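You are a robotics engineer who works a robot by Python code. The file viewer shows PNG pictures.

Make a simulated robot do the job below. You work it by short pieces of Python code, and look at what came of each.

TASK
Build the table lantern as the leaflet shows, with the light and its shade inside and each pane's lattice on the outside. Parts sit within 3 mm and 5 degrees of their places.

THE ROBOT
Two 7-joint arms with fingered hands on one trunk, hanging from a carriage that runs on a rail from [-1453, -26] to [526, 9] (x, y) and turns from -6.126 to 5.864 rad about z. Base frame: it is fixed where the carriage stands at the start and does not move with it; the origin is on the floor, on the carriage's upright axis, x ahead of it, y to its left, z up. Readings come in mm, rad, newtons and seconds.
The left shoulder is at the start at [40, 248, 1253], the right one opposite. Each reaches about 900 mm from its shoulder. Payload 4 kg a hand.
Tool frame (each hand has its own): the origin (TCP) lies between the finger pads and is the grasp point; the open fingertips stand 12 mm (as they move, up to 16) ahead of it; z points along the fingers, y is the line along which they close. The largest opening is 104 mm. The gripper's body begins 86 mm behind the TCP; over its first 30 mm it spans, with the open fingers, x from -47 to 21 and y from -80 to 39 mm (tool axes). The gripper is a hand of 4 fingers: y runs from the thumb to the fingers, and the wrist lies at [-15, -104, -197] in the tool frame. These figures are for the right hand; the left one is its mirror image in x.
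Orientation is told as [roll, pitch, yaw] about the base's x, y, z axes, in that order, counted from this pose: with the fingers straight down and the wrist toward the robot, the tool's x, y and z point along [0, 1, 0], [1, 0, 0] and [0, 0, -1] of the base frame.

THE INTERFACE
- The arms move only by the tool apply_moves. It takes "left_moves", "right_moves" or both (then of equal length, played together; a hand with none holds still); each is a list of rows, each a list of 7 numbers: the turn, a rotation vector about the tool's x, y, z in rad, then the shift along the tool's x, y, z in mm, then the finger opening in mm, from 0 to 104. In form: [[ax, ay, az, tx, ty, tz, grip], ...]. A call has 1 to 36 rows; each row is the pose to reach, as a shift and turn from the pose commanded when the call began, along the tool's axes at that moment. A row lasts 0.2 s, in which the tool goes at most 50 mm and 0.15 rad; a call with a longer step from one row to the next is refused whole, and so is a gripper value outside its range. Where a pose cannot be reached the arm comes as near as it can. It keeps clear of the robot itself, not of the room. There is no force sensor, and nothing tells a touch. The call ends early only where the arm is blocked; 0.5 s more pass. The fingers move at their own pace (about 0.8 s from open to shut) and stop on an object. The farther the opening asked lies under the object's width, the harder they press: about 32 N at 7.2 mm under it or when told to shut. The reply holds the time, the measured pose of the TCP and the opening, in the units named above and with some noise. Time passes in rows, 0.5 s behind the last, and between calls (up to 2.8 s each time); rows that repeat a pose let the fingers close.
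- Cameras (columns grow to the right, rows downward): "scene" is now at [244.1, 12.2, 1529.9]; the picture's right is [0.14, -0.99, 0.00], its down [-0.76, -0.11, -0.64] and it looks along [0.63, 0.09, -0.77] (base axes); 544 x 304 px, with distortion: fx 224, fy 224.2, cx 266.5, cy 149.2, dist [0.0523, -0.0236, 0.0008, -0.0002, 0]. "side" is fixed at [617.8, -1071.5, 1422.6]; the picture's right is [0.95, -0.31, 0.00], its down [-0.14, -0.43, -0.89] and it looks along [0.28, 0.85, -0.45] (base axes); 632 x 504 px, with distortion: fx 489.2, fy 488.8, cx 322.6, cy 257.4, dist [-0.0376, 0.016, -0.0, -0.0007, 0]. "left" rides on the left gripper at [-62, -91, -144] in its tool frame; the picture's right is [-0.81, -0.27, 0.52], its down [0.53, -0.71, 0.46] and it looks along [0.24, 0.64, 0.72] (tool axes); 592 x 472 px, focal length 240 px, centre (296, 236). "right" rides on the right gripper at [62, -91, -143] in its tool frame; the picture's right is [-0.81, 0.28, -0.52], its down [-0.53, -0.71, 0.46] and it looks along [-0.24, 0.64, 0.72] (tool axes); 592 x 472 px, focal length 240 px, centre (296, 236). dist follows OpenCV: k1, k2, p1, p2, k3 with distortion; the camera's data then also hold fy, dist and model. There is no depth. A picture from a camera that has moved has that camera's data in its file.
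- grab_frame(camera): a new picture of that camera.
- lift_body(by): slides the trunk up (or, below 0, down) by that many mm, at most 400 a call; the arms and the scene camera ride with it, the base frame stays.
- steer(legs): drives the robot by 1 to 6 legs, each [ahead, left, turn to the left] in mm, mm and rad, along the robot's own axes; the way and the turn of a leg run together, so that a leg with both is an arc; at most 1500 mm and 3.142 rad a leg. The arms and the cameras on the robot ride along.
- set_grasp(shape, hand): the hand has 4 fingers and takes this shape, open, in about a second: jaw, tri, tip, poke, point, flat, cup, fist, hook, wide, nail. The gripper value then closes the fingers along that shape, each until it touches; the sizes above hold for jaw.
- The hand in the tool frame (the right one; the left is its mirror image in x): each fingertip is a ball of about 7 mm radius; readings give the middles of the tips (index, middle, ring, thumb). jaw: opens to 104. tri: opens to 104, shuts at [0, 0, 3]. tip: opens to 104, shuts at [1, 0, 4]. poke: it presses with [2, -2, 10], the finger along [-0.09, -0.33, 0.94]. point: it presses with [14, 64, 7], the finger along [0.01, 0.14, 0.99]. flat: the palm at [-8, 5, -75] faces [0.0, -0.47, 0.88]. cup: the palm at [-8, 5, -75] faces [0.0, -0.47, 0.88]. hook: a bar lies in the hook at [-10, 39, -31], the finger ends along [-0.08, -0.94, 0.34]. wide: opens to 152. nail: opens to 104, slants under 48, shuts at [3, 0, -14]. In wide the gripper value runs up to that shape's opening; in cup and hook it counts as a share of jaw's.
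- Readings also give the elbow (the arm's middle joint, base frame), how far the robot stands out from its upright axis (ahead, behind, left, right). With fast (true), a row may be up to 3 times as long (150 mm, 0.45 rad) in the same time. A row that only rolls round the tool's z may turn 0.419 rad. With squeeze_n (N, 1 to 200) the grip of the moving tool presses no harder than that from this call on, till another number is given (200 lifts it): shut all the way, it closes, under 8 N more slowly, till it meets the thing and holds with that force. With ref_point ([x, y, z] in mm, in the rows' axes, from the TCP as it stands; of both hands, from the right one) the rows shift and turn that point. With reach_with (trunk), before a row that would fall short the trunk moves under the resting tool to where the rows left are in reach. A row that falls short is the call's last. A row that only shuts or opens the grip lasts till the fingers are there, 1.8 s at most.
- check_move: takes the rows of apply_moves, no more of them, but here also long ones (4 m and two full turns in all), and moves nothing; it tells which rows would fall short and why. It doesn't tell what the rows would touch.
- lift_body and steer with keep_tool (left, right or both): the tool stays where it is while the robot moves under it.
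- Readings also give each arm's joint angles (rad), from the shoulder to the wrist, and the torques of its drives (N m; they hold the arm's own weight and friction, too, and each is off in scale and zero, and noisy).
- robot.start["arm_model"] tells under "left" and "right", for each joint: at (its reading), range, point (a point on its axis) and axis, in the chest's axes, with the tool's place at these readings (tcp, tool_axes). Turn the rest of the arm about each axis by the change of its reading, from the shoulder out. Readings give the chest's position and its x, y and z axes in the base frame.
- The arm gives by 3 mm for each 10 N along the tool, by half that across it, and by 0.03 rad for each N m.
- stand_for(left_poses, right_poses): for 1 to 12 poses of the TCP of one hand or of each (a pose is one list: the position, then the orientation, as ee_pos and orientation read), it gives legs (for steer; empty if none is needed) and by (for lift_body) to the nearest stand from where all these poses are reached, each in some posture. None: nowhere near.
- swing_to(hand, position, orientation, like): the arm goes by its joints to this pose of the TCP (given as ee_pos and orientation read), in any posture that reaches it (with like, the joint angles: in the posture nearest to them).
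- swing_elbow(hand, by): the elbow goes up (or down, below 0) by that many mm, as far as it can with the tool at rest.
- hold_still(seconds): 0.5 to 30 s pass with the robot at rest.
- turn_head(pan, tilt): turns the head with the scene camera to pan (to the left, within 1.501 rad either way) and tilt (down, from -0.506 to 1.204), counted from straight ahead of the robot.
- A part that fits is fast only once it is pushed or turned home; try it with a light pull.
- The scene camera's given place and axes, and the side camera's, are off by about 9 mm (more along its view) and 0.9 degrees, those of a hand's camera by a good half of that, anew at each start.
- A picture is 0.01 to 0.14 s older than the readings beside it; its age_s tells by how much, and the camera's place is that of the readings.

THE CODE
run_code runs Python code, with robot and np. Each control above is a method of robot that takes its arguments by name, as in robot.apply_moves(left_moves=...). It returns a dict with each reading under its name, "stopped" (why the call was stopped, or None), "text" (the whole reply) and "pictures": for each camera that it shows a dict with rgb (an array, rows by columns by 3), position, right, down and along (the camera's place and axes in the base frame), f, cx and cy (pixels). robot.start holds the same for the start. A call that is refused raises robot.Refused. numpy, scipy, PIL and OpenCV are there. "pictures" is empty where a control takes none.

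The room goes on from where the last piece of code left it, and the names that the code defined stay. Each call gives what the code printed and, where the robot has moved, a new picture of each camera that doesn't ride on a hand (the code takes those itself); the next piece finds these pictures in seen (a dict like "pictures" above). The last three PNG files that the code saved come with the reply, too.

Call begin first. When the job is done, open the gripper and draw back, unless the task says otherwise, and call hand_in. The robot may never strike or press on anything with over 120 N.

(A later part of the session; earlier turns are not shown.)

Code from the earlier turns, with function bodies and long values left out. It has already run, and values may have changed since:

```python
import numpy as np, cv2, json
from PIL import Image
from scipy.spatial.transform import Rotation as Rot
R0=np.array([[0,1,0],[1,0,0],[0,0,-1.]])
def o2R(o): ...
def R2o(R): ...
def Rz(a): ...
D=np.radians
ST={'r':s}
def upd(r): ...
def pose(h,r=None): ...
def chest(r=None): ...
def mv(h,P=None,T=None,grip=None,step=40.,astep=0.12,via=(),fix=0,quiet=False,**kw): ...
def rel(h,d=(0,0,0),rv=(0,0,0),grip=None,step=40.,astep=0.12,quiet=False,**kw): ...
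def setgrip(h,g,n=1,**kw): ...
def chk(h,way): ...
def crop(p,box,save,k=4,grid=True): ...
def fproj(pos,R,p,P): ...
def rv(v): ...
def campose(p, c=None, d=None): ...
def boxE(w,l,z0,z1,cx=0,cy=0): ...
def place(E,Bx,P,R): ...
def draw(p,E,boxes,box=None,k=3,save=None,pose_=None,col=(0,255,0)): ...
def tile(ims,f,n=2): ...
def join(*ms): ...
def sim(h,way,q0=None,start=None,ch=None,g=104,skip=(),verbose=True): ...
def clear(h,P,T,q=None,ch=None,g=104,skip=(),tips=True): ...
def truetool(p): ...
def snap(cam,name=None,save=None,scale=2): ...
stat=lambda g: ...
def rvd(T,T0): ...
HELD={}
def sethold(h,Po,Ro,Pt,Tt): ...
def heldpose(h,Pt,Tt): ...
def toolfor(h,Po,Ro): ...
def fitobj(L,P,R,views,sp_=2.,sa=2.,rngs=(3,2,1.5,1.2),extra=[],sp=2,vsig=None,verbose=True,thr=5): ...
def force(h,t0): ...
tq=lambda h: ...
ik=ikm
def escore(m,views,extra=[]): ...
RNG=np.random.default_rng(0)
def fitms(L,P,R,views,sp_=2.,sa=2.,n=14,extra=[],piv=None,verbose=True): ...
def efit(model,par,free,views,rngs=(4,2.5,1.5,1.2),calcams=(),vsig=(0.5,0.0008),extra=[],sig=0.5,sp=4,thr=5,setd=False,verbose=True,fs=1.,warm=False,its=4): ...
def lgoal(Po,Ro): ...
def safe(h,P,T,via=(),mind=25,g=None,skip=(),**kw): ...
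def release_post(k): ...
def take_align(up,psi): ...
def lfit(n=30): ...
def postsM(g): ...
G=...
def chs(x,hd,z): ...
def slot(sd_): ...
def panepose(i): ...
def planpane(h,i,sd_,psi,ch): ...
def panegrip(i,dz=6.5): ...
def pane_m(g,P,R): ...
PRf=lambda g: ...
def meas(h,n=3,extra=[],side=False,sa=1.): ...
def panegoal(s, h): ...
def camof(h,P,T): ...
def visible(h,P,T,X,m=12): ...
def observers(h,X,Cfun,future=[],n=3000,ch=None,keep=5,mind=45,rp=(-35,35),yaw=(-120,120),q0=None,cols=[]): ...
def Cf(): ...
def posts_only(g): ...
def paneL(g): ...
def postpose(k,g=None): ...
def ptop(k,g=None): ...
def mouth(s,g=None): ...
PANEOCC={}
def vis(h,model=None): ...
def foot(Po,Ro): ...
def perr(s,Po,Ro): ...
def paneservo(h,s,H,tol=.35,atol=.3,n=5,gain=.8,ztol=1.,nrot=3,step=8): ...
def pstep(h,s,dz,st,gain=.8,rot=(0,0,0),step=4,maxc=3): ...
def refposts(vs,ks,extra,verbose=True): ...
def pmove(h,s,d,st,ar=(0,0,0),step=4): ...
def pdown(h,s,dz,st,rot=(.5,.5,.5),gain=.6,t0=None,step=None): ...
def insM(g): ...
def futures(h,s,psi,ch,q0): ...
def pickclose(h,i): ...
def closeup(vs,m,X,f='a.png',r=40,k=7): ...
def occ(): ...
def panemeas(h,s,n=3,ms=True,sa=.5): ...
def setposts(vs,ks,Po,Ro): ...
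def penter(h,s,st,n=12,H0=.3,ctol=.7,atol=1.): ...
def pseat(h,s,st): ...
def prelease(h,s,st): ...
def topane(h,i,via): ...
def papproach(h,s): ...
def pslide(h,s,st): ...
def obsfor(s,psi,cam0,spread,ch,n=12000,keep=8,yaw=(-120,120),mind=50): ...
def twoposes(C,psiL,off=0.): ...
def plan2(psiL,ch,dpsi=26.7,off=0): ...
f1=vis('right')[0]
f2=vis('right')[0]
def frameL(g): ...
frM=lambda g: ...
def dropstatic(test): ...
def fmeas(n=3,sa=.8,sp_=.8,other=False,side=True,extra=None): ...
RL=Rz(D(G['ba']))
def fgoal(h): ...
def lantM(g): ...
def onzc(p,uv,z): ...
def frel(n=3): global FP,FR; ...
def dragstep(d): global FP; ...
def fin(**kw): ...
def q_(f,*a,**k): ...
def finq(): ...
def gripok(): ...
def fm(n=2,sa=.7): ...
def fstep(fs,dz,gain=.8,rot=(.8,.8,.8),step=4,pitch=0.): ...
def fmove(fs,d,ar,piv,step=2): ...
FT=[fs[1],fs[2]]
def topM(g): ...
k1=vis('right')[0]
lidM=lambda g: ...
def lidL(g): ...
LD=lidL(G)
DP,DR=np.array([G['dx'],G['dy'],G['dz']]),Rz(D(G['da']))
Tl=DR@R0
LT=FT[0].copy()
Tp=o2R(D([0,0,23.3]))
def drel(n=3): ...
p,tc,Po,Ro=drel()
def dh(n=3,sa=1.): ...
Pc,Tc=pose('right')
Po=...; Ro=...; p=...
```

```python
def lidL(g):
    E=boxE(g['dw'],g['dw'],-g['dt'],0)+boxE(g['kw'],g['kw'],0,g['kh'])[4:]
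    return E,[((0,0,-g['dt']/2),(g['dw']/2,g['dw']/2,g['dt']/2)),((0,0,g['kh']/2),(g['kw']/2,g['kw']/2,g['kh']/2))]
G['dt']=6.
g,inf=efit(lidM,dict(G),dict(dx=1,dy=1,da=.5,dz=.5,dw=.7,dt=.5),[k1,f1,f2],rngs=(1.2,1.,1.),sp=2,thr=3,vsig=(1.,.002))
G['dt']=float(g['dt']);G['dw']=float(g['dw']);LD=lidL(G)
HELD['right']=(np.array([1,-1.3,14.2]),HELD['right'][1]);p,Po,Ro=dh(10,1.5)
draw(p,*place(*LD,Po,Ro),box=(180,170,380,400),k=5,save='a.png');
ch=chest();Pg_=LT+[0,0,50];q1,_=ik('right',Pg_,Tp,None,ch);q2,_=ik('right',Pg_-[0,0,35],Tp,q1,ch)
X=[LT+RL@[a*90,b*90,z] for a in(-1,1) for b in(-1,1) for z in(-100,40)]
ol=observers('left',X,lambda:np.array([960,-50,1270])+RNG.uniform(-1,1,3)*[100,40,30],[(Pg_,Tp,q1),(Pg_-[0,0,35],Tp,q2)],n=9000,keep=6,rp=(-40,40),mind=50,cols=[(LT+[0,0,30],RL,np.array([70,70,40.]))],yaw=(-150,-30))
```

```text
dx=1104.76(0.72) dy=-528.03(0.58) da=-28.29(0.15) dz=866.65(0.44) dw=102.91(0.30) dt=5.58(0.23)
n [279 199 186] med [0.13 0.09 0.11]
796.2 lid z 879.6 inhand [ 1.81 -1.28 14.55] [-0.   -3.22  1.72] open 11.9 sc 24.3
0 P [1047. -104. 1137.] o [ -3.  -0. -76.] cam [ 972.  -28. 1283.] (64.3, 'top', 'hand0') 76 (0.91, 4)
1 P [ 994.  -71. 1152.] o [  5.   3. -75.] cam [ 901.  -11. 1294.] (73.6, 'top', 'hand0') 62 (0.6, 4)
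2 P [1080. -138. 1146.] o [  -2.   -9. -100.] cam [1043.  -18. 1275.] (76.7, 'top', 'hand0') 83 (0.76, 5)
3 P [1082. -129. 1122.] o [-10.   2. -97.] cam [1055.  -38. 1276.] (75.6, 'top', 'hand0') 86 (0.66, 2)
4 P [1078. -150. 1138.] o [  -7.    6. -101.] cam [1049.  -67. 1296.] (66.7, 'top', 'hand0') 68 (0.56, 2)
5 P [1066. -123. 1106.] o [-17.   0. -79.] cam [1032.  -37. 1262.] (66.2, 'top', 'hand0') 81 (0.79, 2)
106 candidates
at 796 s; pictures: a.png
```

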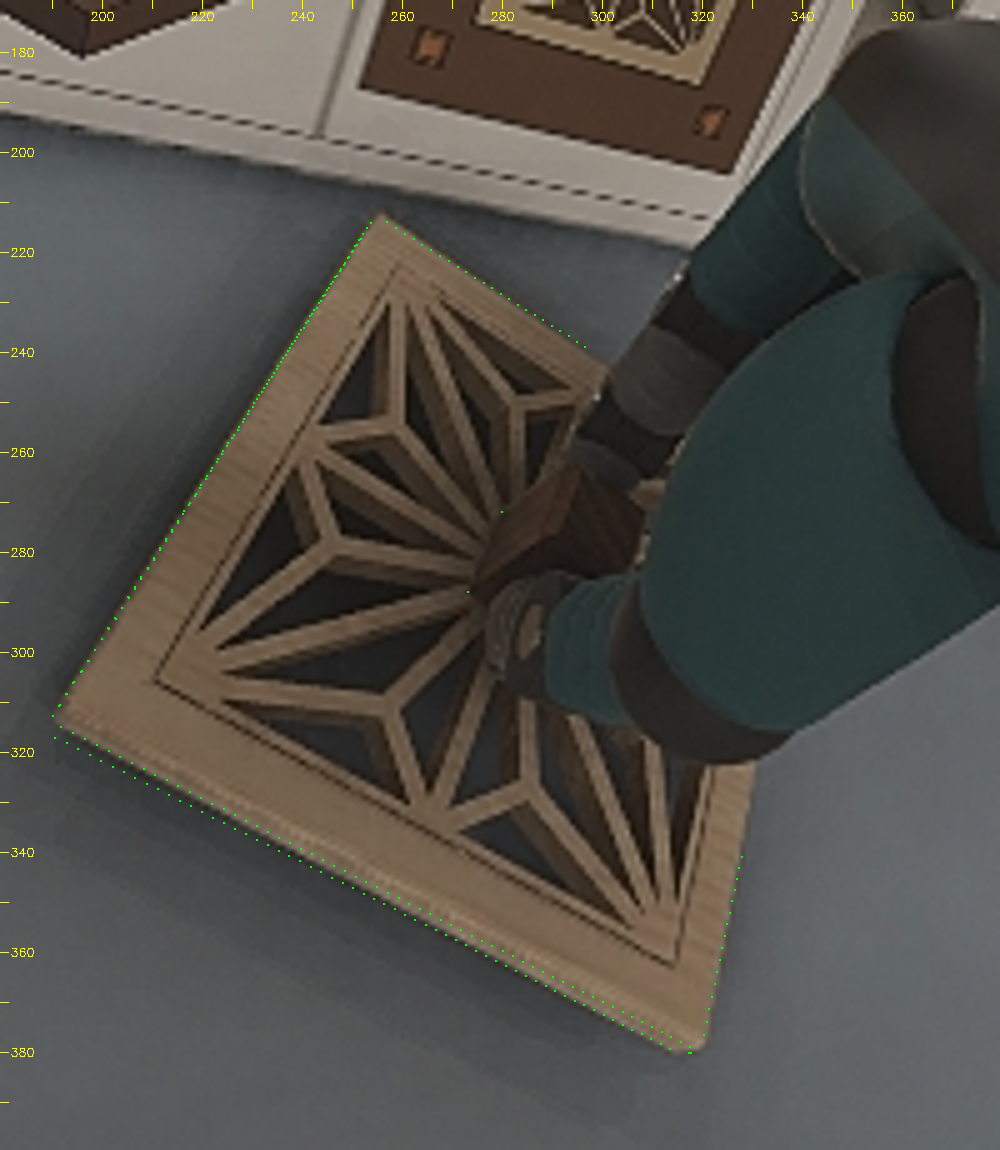

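```python
G.update(li=41.5,ls=2.8,lu=.68,lv=.30)
def inset(tri_,d):
    a,b,c=tri_;la,lb,lc=np.linalg.norm(b-c),np.linalg.norm(a-c),np.linalg.norm(a-b);I=(la*a+lb*b+lc*c)/(la+lb+lc)
    r=abs((b-a)[0]*(c-a)[1]-(b-a)[1]*(c-a)[0])/(la+lb+lc);return [I+(v-I)*(r-d)/r for v in tri_]
def latt(g):
    E=[];L=g['li'];O=np.zeros(2);M=np.array([L,0]);C=np.array([L,L]);I=np.array([g['lu'],g['lv']])*L
    for t_ in[(O,M,I),(M,C,I),(C,O,I)]:
        v=inset(t_,g['ls']/2)
        for k in range(4):
            for m in(1,-1):
                w=[Rz(k*np.pi/2)@[x[0],m*x[1],0] for x in v];E+=[[w[i],w[(i+1)%3]] for i in range(3)]
    return E
def lidL(g):
    E=boxE(g['dw'],g['dw'],-g['dt'],0)+boxE(g['kw'],g['kw'],0,g['kh'])[4:]+latt(g)
    return E,[((0,0,-g['dt']/2),(g['dw']/2,g['dw']/2,g['dt']/2)),((0,0,g['kh']/2),(g['kw']/2,g['kw']/2,g['kh']/2))]
best=None
for lu,lv in[(2/3,1/3),(.707,.293)]:
    g0=dict(G);g0.update(lu=lu,lv=lv)
    g,inf=efit(lidM,g0,dict(dx=1,dy=1,da=.5,dz=.5,li=1.5,ls=1,lu=.03,lv=.03),[k1],rngs=(1.5,1.2,1.,1.),sp=2,thr=4,vsig=(1.,.002))
    sc=escore(lidM(g),[k1])[0];print(sc)
    if best is None or sc>best[0]: best=(sc,g)
g=best[1]
draw(k1,*lidM(g),k=7,save='a.png');
```

```text
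dx=1105.07(0.75) dy=-527.99(0.75) da=-28.08(0.14) dz=866.31(0.46) li=43.30(0.14) ls=2.78(0.12) lu=0.65(0.01) lv=0.35(0.00)
n [1063] med [0.36]
25.28934097290039
dx=1104.35(0.74) dy=-527.66(0.75) da=-28.28(0.13) dz=866.70(0.46) li=43.10(0.12) ls=3.16(0.09) lu=0.71(0.00) lv=0.29(0.00)
n [1041] med [0.08]
28.494775772094727
at 796 s; pictures: a.png
```

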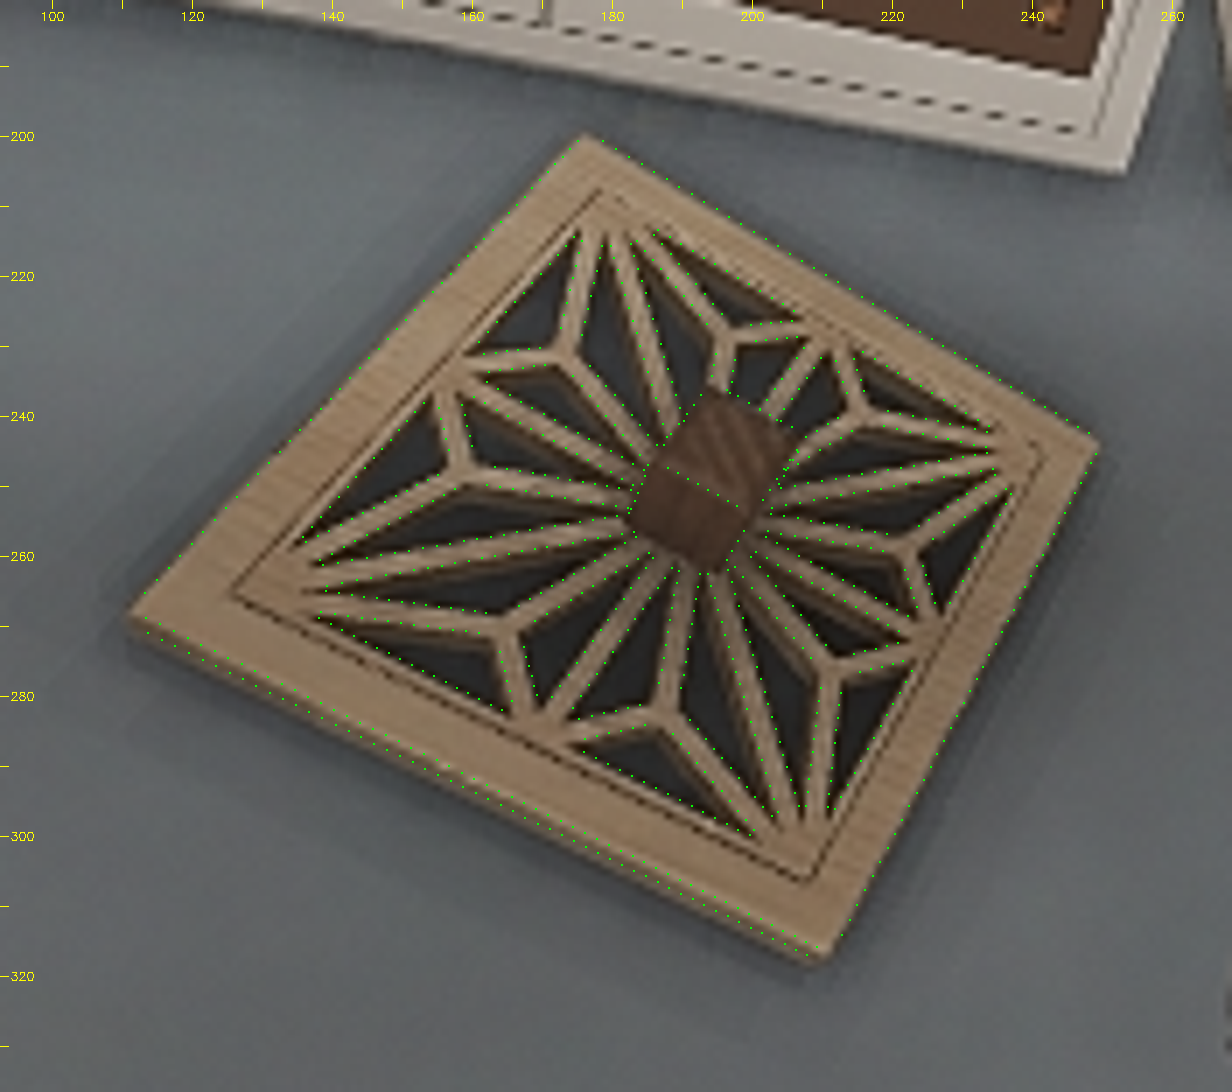

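```python
for k in['li','ls','lu','lv']: G[k]=float(g[k])
LD=lidL(G);LD0=(boxE(G['dw'],G['dw'],-G['dt'],0)+boxE(G['kw'],G['kw'],0,G['kh'])[4:],LD[1])
def lidfit(P,R,views,n=5,sp_=.6,sa=1.2,extra=[]):
    res=[]
    for i in range(n):
        P1=P+RNG.normal(size=3)*sp_*(i>0);R1=rv(D(RNG.normal(size=3)*sa)*(i>0))@R
        if i%2==1 or i==0: P1,R1=fitobj(LD0,P1,R1,views,sp_=1.5,sa=3,rngs=(6,3,2),extra=extra,sp=6,verbose=False)
        P1,R1=fitobj(LD,P1,R1,views,sp_=2,sa=3,rngs=(2,1.5,1.2),extra=extra,sp=5,verbose=False)
        res.append((escore(place(*LD,P1,R1),views,extra),P1,R1))
    res.sort(key=lambda a:-a[0][0]);P1,R1=fitobj(LD,*res[0][1:],views,sp_=1,sa=1,rngs=(1.2,1.),extra=extra,sp=3,verbose=False)
    return P1,R1,np.round(res[0][0][1],1)
def dh(n=5):
    p=snap('right');Pt,Tt=truetool(p);Po,Ro,sc=lidfit(*heldpose('right',Pt,Tt),[p],n=n);sethold('right',Po,Ro,Pt,Tt);a,b=HELD['right']
    print(ST['r']['time_s'],'lid z %.1f'%Po[2],'inhand',a,np.degrees(rvd(b,R0.T)),'open',ST['r']['right_opening'],sc);return p,Po,Ro
p,Po,Ro=dh(8)
safe('left',ol[0][0]+[0,10,10],ol[0][1],mind=40)
def dgoal(h): return FT[0]+[0,0,-G['rd']+G['dt']+h],FT[1]
Pc,Tc=pose('right');Pgo,Tgo=toolfor('right',*dgoal(35));print(Pgo,np.degrees(R2o(Tgo)))
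wayD=[(Pc+[-10,-5,60],Tc),(np.array([Pc[0]-30,Pc[1]-5,Pgo[2]+10]),Tc),((Pc+Pgo)/2*[1,1,0]+[-15,0,Pgo[2]+10],o2R(D([0,0,-3])))]
sim('right',wayD+[(Pgo,Tgo)],g=16,skip=('table',));chk('right',wayD+[(Pgo,Tgo),(Pgo-[0,0,36],Tgo)]);
```

```text
796.2 lid z 881.5 inhand [ 1.75 -1.53 12.64] [3.41 0.39 1.86] open 11.9 [28.3]
left at [1046.1  -93.8 1146.3] err [0.81 0.19 1.04] [-0.17  0.11 -0.17] open 19.1 t 798.1
[ 946.85 -275.65 1156.98] [-0.48 -3.39 25.25]
sim right ikerr 0.0 (36.2, 'top', 'hand1') q [ 1.86  1.22 -1.91  2.19  1.32 -0.81  0.45]
every row is in reach
right fingertips at the last pose, as now bent (base frame): [[959.0, -267.0, 1117.0], [947.0, -283.0, 1179.0], [952.0, -299.0, 1185.0], [937.0, -278.0, 1117.0]]
at 798 s; pictures: scene, side
```

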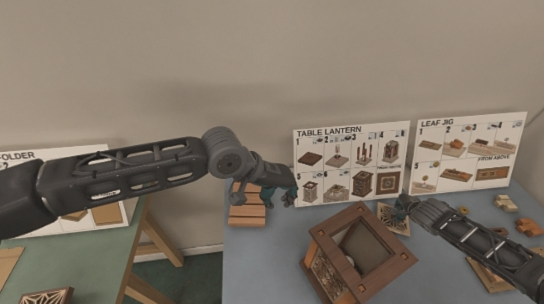

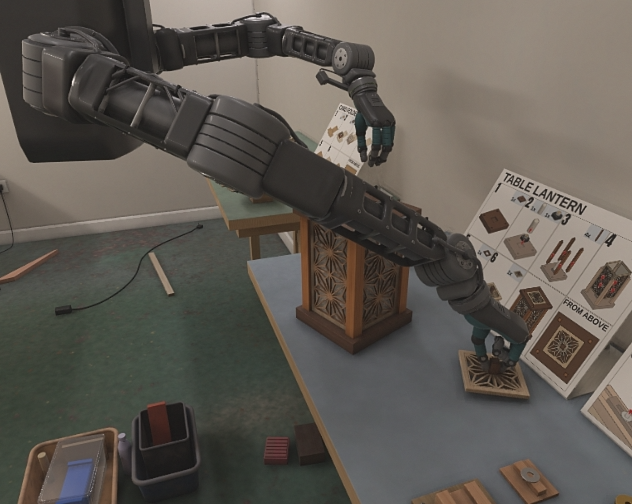

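```python
mv('right',*wayD[0],step=12,quiet=True);p,Po,Ro=dh(3)
if HELD['right'][0][2]<16 and ST['r']['right_opening']>9:
    safe('right',*wayD[1],g=16,skip=('table',),step=20);p,Po,Ro=dh(3)
if HELD['right'][0][2]<16 and ST['r']['right_opening']>9:
    Pgo,Tgo=toolfor('right',*dgoal(30));safe('right',Pgo,Tgo,via=wayD[2:],g=16,mind=15,step=20,astep=.07)
    PANEOCC['right']=LD
    def dm(n=3):
        p,Pt,Tt=q_(vis,'right')[0];pl=q_(vis,'left')[0][0];vs=[p,pl]
        Po,Ro,sc=lidfit(*heldpose('right',Pt,Tt),vs,n=n,extra=topM(G)[1]);sethold('right',Po,Ro,Pt,Tt)
        Pg,Rg=dgoal(0);e=Rg.T@(Po-Ro[:,2]*G['dt']+[0,0,G['dt']]-Pg);a=np.degrees(Rg.T@rvd(Ro,Rg));aa,b=HELD['right']
        print('t',ST['r']['time_s'],'err',e,'rot',a,'| inhand',aa,np.degrees(rvd(b,R0.T)).round(1),sc,np.round([v['inf']['med'][0] for v in vs],2))
        return vs,Po,Ro,Pt,Tt,e,a
    ds=dm(6)
    tile([draw(v,*join(place(*LD,*ds[1:3]),stat(G)),box=b_,k=3) for v,b_ in zip(ds[0],[(120,140,420,440),(280,100,580,400)])],'a.png',2)
```

```text
799.8 lid z 940.3 inhand [ 2.28 -1.86 12.47] [2.68 1.   2.22] open 12.5 [24.3]
right at [1067.9 -536.1 1167.8] err [ 4.3   1.5  -0.82] [0. 0. 0.] open 12.1 t 802.5
802.5 lid z 1154.9 inhand [ 1.05 -1.87 12.59] [ 3.11  0.46 -4.09] open 12.1 [23.6]
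right at [ 952.6 -272.4 1153. ] err [-5.72 -2.63 -1.07] [-0.21  0.14 -0.03] open 12.1 t 806.2
t 806.2 err [ 6.74  0.13 30.11] rot [-0.1  -0.83 -3.17] | inhand [ 1.64 -1.46 13.28] [ 2.2  0.2 -1. ] [27.5 23.6] [0.24 0.21]
at 806 s; pictures: scene, side, a.png
```

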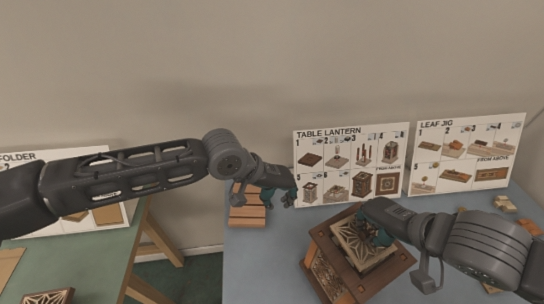

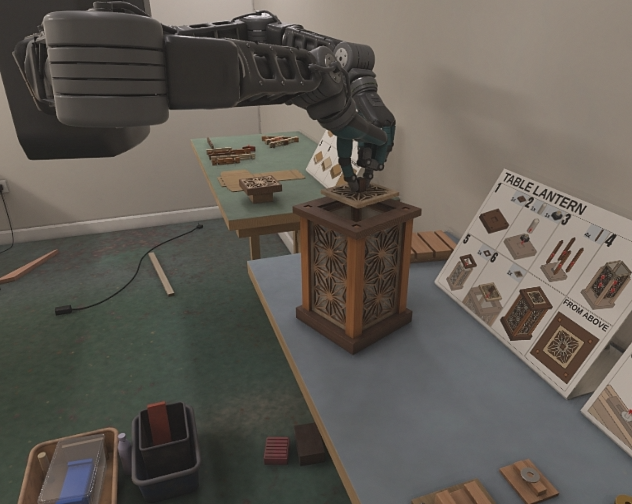

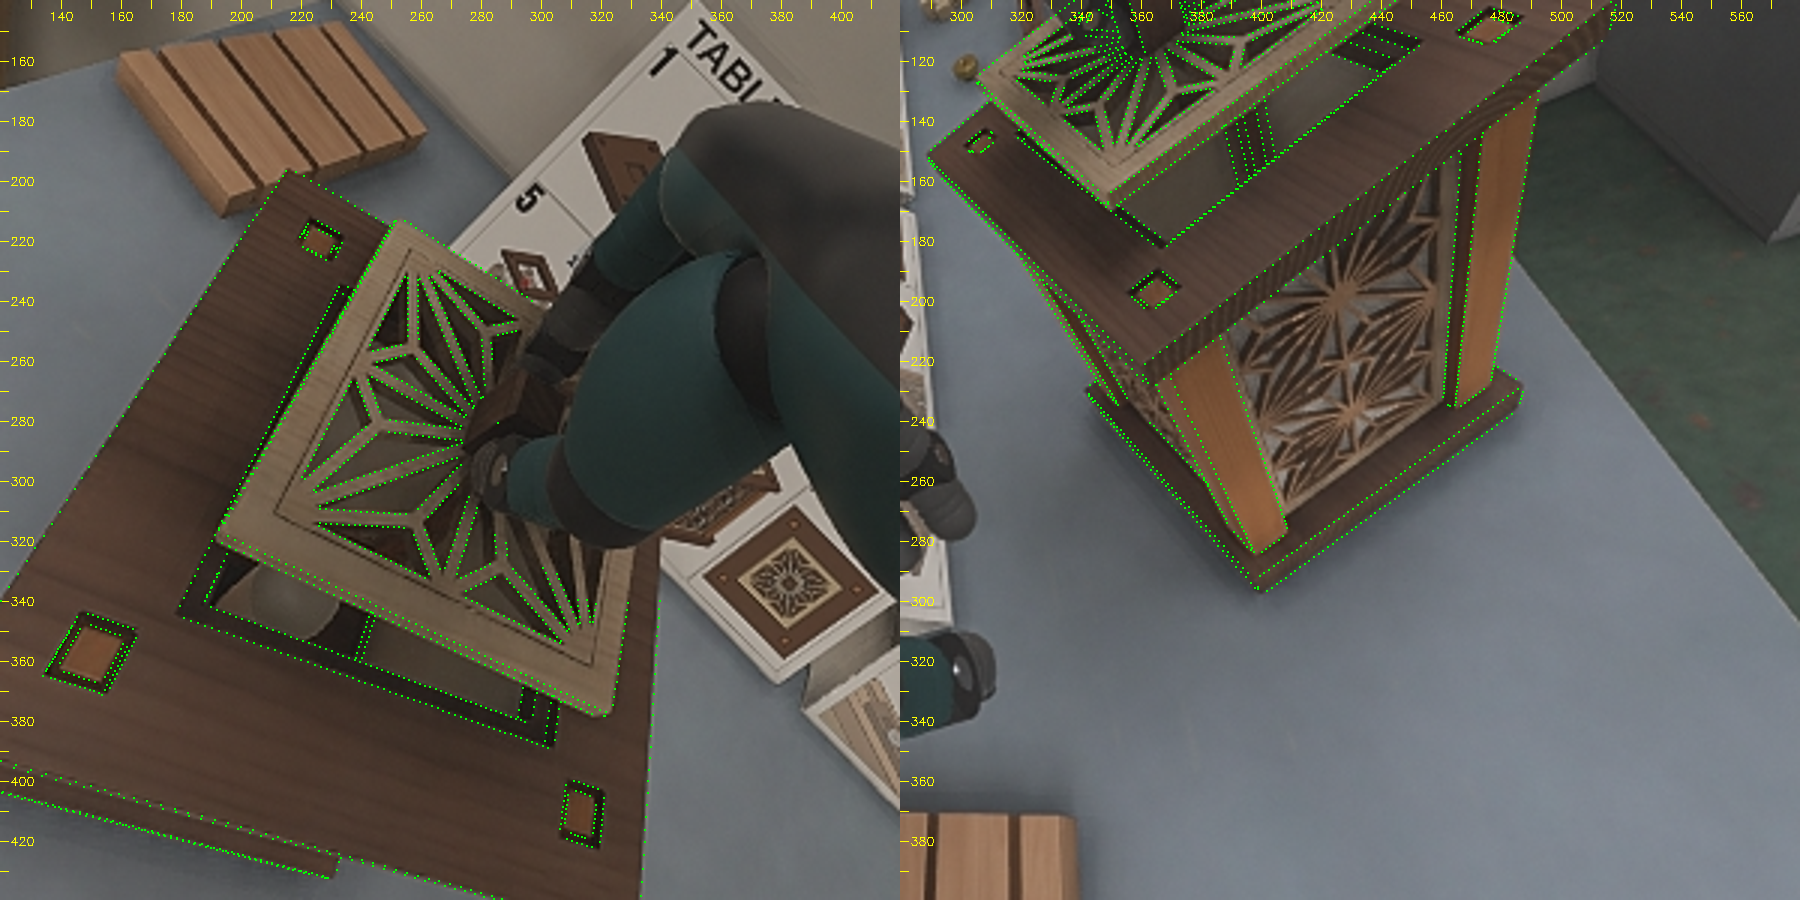

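```python
def dstep(ds,dz,gain=.8,rot=(.6,.6,.9),step=5):
    vs,Po,Ro,Pt,Tt,e,a=ds;Rg=FT[1];ar=-Rg@D(a*np.array(rot));C=Po-Ro[:,2]*G['dt']
    d=Rg@np.array([-e[0]*gain,-e[1]*gain,-dz]);rel('right',d+(rv(ar)@(Pt-C)-(Pt-C)),ar,step=step,astep=.04,quiet=True);return dm()
def dlow(ds): e,a=ds[5],ds[6];t=51.5*(abs(D(a[0]))+abs(D(a[1])));return e[2]-t,e[2]+t,np.abs(e[:2]).max()+51.5*abs(D(a[2]))
ds=dstep(ds,ds[5][2]-13,gain=1,rot=(1,1,1),step=7)
t0=None;done=False
for k in range(9):
    lo,hi,er=dlow(ds)
    if hi<4.2: done=True;break
    if er<.85 and lo<7.6: dz=max(lo-5.1,0)+(hi-lo)+2.2;ds=dstep(ds,min(dz,6),gain=.4,rot=(0,0,0),step=6)
    elif lo<5.4 and hi>4.8: print('touching rim');ds=dstep(ds,lo-7.,gain=0,rot=(0,0,0))
    else: ds=dstep(ds,(lo-6.6)*.85,gain=.75,rot=(.6*(abs(ds[6][0])>.4),.6*(abs(ds[6][1])>.4),.85))
    if t0 is None: t0=tq('right')
    print('    F',force('right',t0).round(1),np.round(dlow(ds),1))
print(done)
```

```text
t 807.3 err [ 0.79 -0.   12.36] rot [-0.   -0.24 -0.1 ] | inhand [ 1.58 -1.4  13.43] [ 2.2  0.2 -1. ] [29.5 23.7] [0.17 0.21]
t 808.0 err [-0.46 -0.14  7.93] rot [ 0.04 -0.27 -0.14] | inhand [ 1.53 -1.37 13.45] [ 2.3  0.2 -1. ] [29.6 24.2] [0.16 0.18]
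    F [-0. -0. -0.] [7.7 8.2 0.6]
t 808.5 err [-0.29 -0.04  7.55] rot [ 0.   -0.29  0.17] | inhand [ 1.52 -1.38 13.44] [ 2.2  0.1 -1. ] [29.6 24. ] [0.17 0.18]
    F [ 0.  -0.2  0.1] [7.3 7.8 0.4]
t 809.0 err [-0.31  0.05  2.57] rot [0.07 0.12 0.04] | inhand [ 1.48 -1.26 13.27] [ 2.6  0.2 -0.7] [27.9 24.6] [0.15 0.17]
    F [ 0.3 -0.3  1.5] [2.4 2.7 0.3]
True
at 809 s; pictures: scene, side
```

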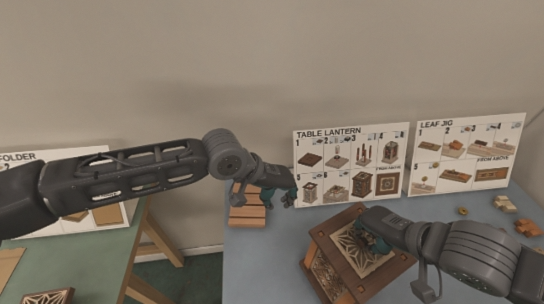

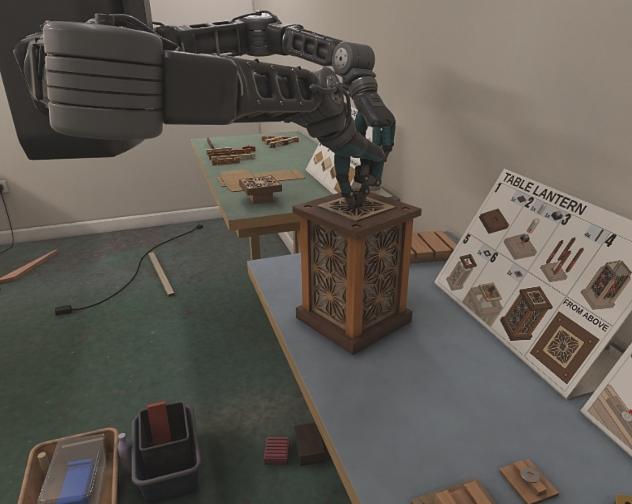

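```python
for dz in[2,1.5,1.2,1.2]:
    ds=dstep(ds,dz,gain=0,rot=(0,0,0),step=2);F=force('right',t0);print('   F',F.round(1))
    if F[2]>4: break
```

```text
t 809.7 err [-0.34  0.05  2.52] rot [0.08 0.14 0.03] | inhand [ 1.55 -1.25 12.86] [ 2.7  0.3 -0.7] [27.8 24.5] [0.17 0.18]
   F [-0.3  0.1  6.4]
at 810 s; pictures: scene, side
```

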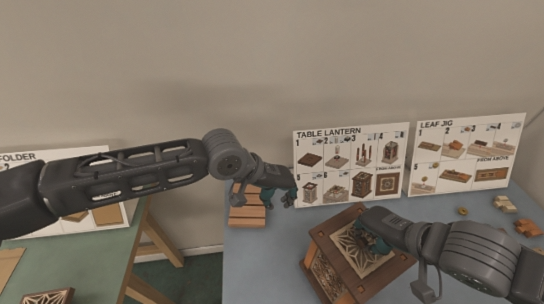

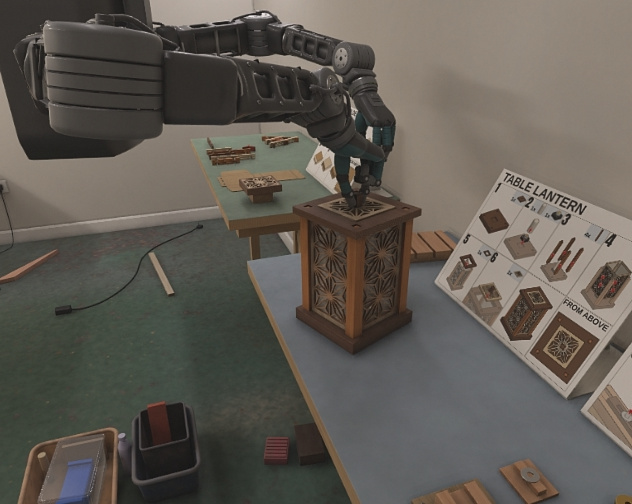

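```python
rel('right',[0,0,1.3],quiet=True);ds=dm();print(force('right',t0))
vs=ds[0];ps=snap('side')
ims=[]
for v,X_,r,k in[(vs[0],[-52,52,0],35,12),(vs[1],[52,52,0],30,14),(vs[1],[-52,52,0],30,14),(ps,[-52,-52,0],30,14)]:
    u=fproj(*campose(v),v,FT[0]+FT[1]@np.array(X_,float));ims.append(crop(v,[int(u[0]-r),int(u[1]-r),int(u[0]+r),int(u[1]+r)],None,k))
tile(ims,'a.png',2)
u=fproj(*campose(f1),f1,DP);im1=crop(f1,[int(u[0]-50),int(u[1]-45),int(u[0]+50),int(u[1]+45)],None,9)
u=fproj(*campose(f2),f2,DP);im2=crop(f2,[int(u[0]-50),int(u[1]-45),int(u[0]+50),int(u[1]+45)],None,9)
tile([im1,im2],'b.png',2)
```

```text
t 810.0 err [-0.25  0.03  2.53] rot [0.07 0.12 0.03] | inhand [ 1.56 -1.31 12.7 ] [ 2.7  0.2 -0.7] [27.9 24.5] [0.16 0.18]
[0.75 0.6  2.11]
at 810 s; pictures: scene, side, a.png, b.png
```

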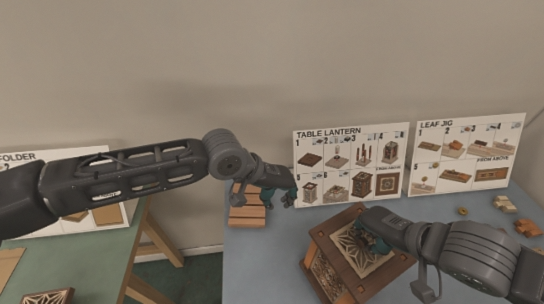

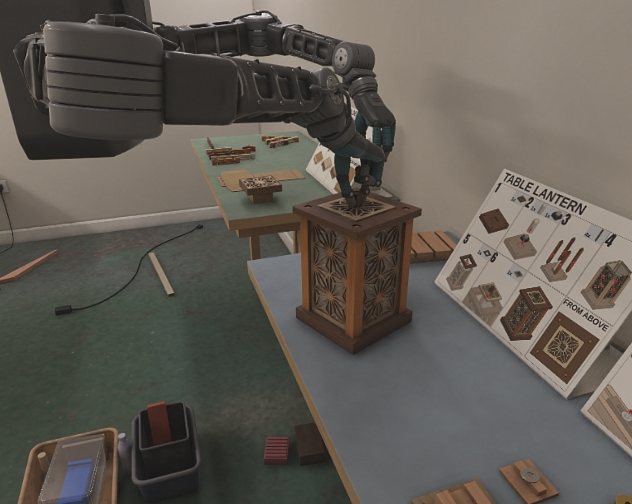

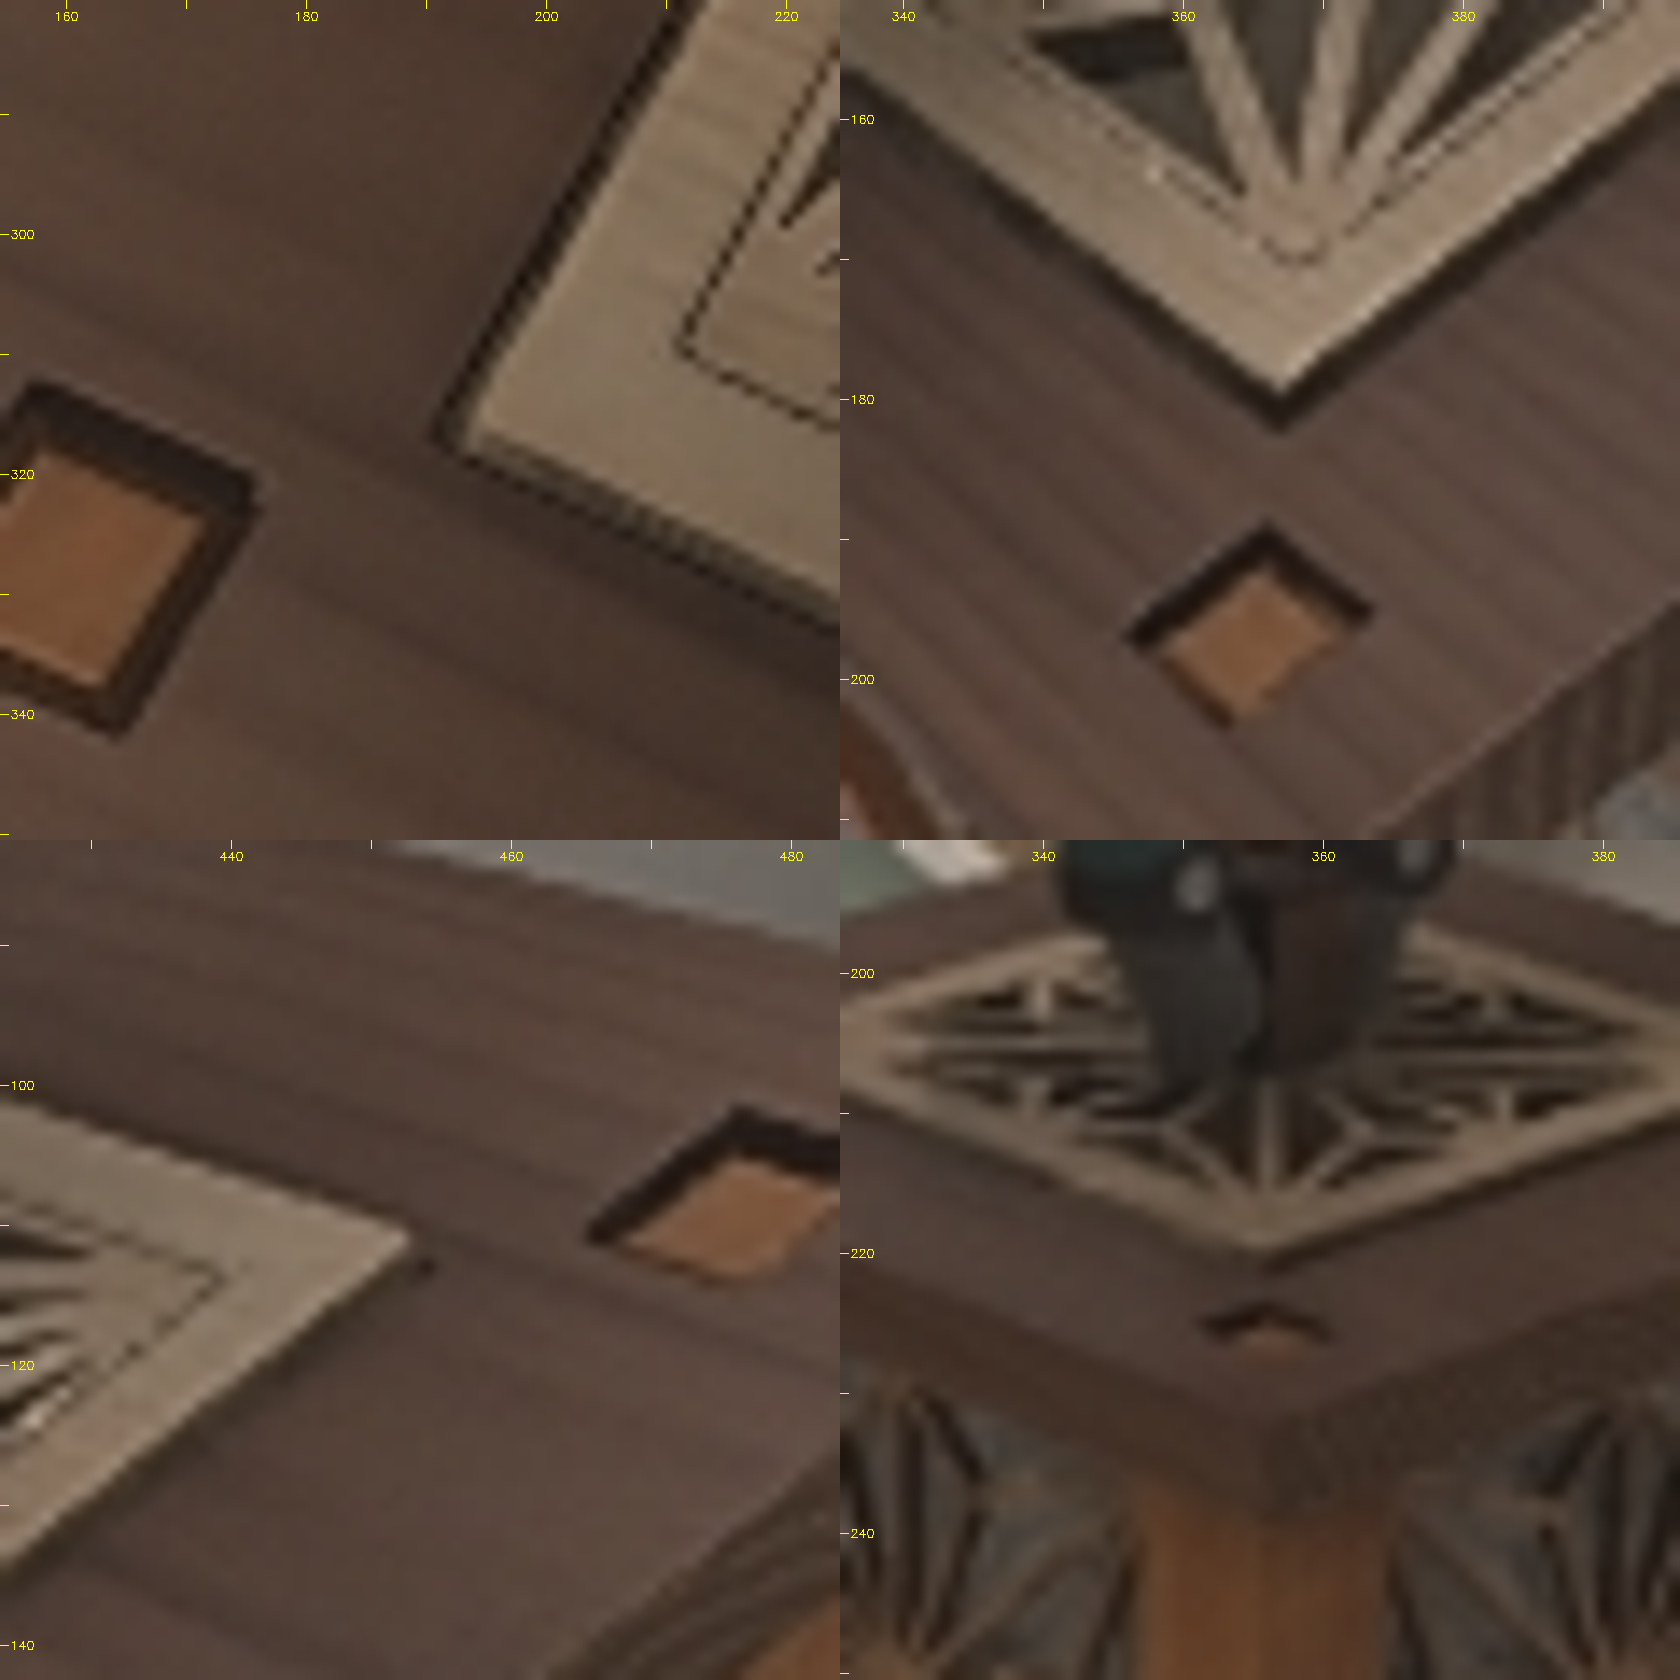

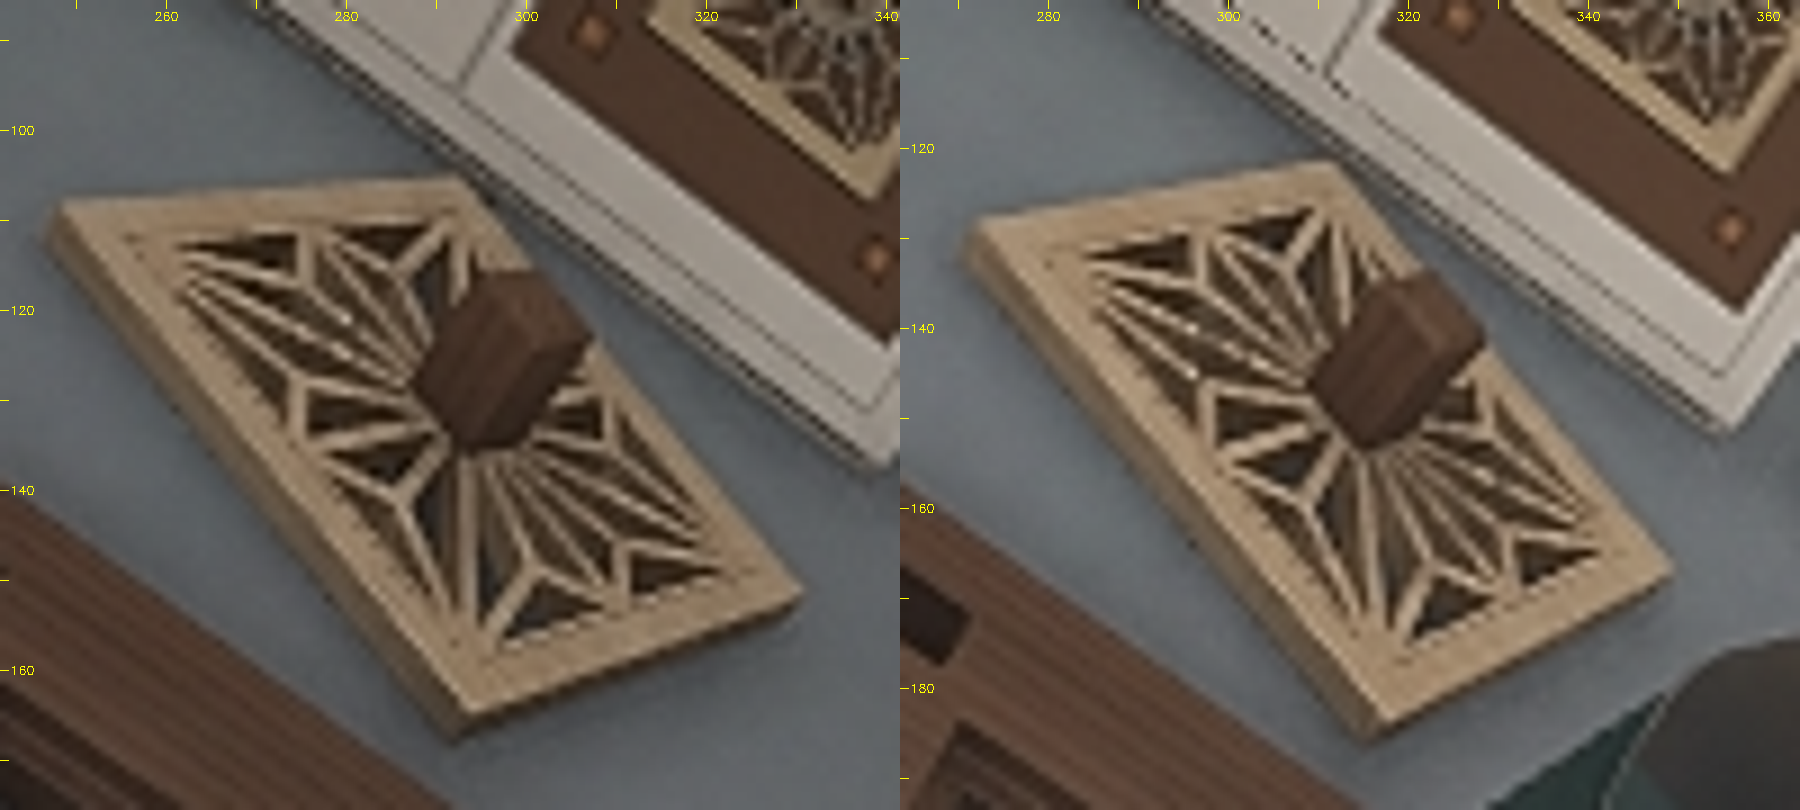

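```python
def profile(p,A,B,Dv,ts):
    # mean grey along A..B, at offsets Dv*t (3D)
    pos,R=campose(p);out=[];im=p['rgb'].astype('f4').mean(2)
    for t in ts:
        X=np.linspace(A,B,40)+np.array(Dv)*t;u=fproj(pos,R,p,X).astype('f4');out.append(cv2.remap(im,u[None,:,0],u[None,:,1],cv2.INTER_CUBIC).mean())
    return np.array(out)
F0=np.array([920.67,-538.16,873.91]);R_=Rz(D(-3.35));ts=np.arange(-4,24,.5)
import PIL.ImageDraw as ID
def plot(curves,f,ts):
    im=Image.new('RGB',(1400,300*len(curves)),'white');d=ID.Draw(im)
    for k,(nm,c) in enumerate(curves):
        lo,hi=c.min(),c.max();X=40+(ts-ts[0])/(ts[-1]-ts[0])*1320;Y=300*k+270-(c-lo)/(hi-lo)*240
        for t,x in zip(ts,X):
            if abs(t-round(t))<1e-6: d.line([(x,300*k+20),(x,300*k+275)],fill=(220,220,220));d.text((x-4,300*k+280),'%d'%round(t),fill='black')
        d.line(list(zip(X,Y)),fill='red',width=2);d.text((50,300*k+5),nm,fill='black')
    im.save(f)
cur=[]
for nm,v in(('f1',f1),('f2',f2)):
    A=F0+R_@[52.4,35,0];B=F0+R_@[52.4,0,0];c=campose(v)[0];r=R_.T@(c-(A+B)/2);k_=r[2]/-r[0]
    cur.append(('%s rebate far wall, depth mm; floor counts x%.2f'%(nm,k_),profile(v,A,B,[0,0,-1],ts)))
for nm,v in(('f1',f1),('f2',f2)):
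    A=DP+DR@[-51.5,35,0];B=DP+DR@[-51.5,-35,0];cur.append((nm+' lid side',profile(v,A,B,[0,0,-1],ts)))
plot(cur,'a.png',ts)
u=fproj(*campose(k1),k1,np.array([1215,-470,930.]));print(u)
Image.fromarray(crop(k1,[40,40,280,210],None,6)).save('b.png')
```

```text
[149.16 123.06]
at 810 s; pictures: a.png, b.png
```

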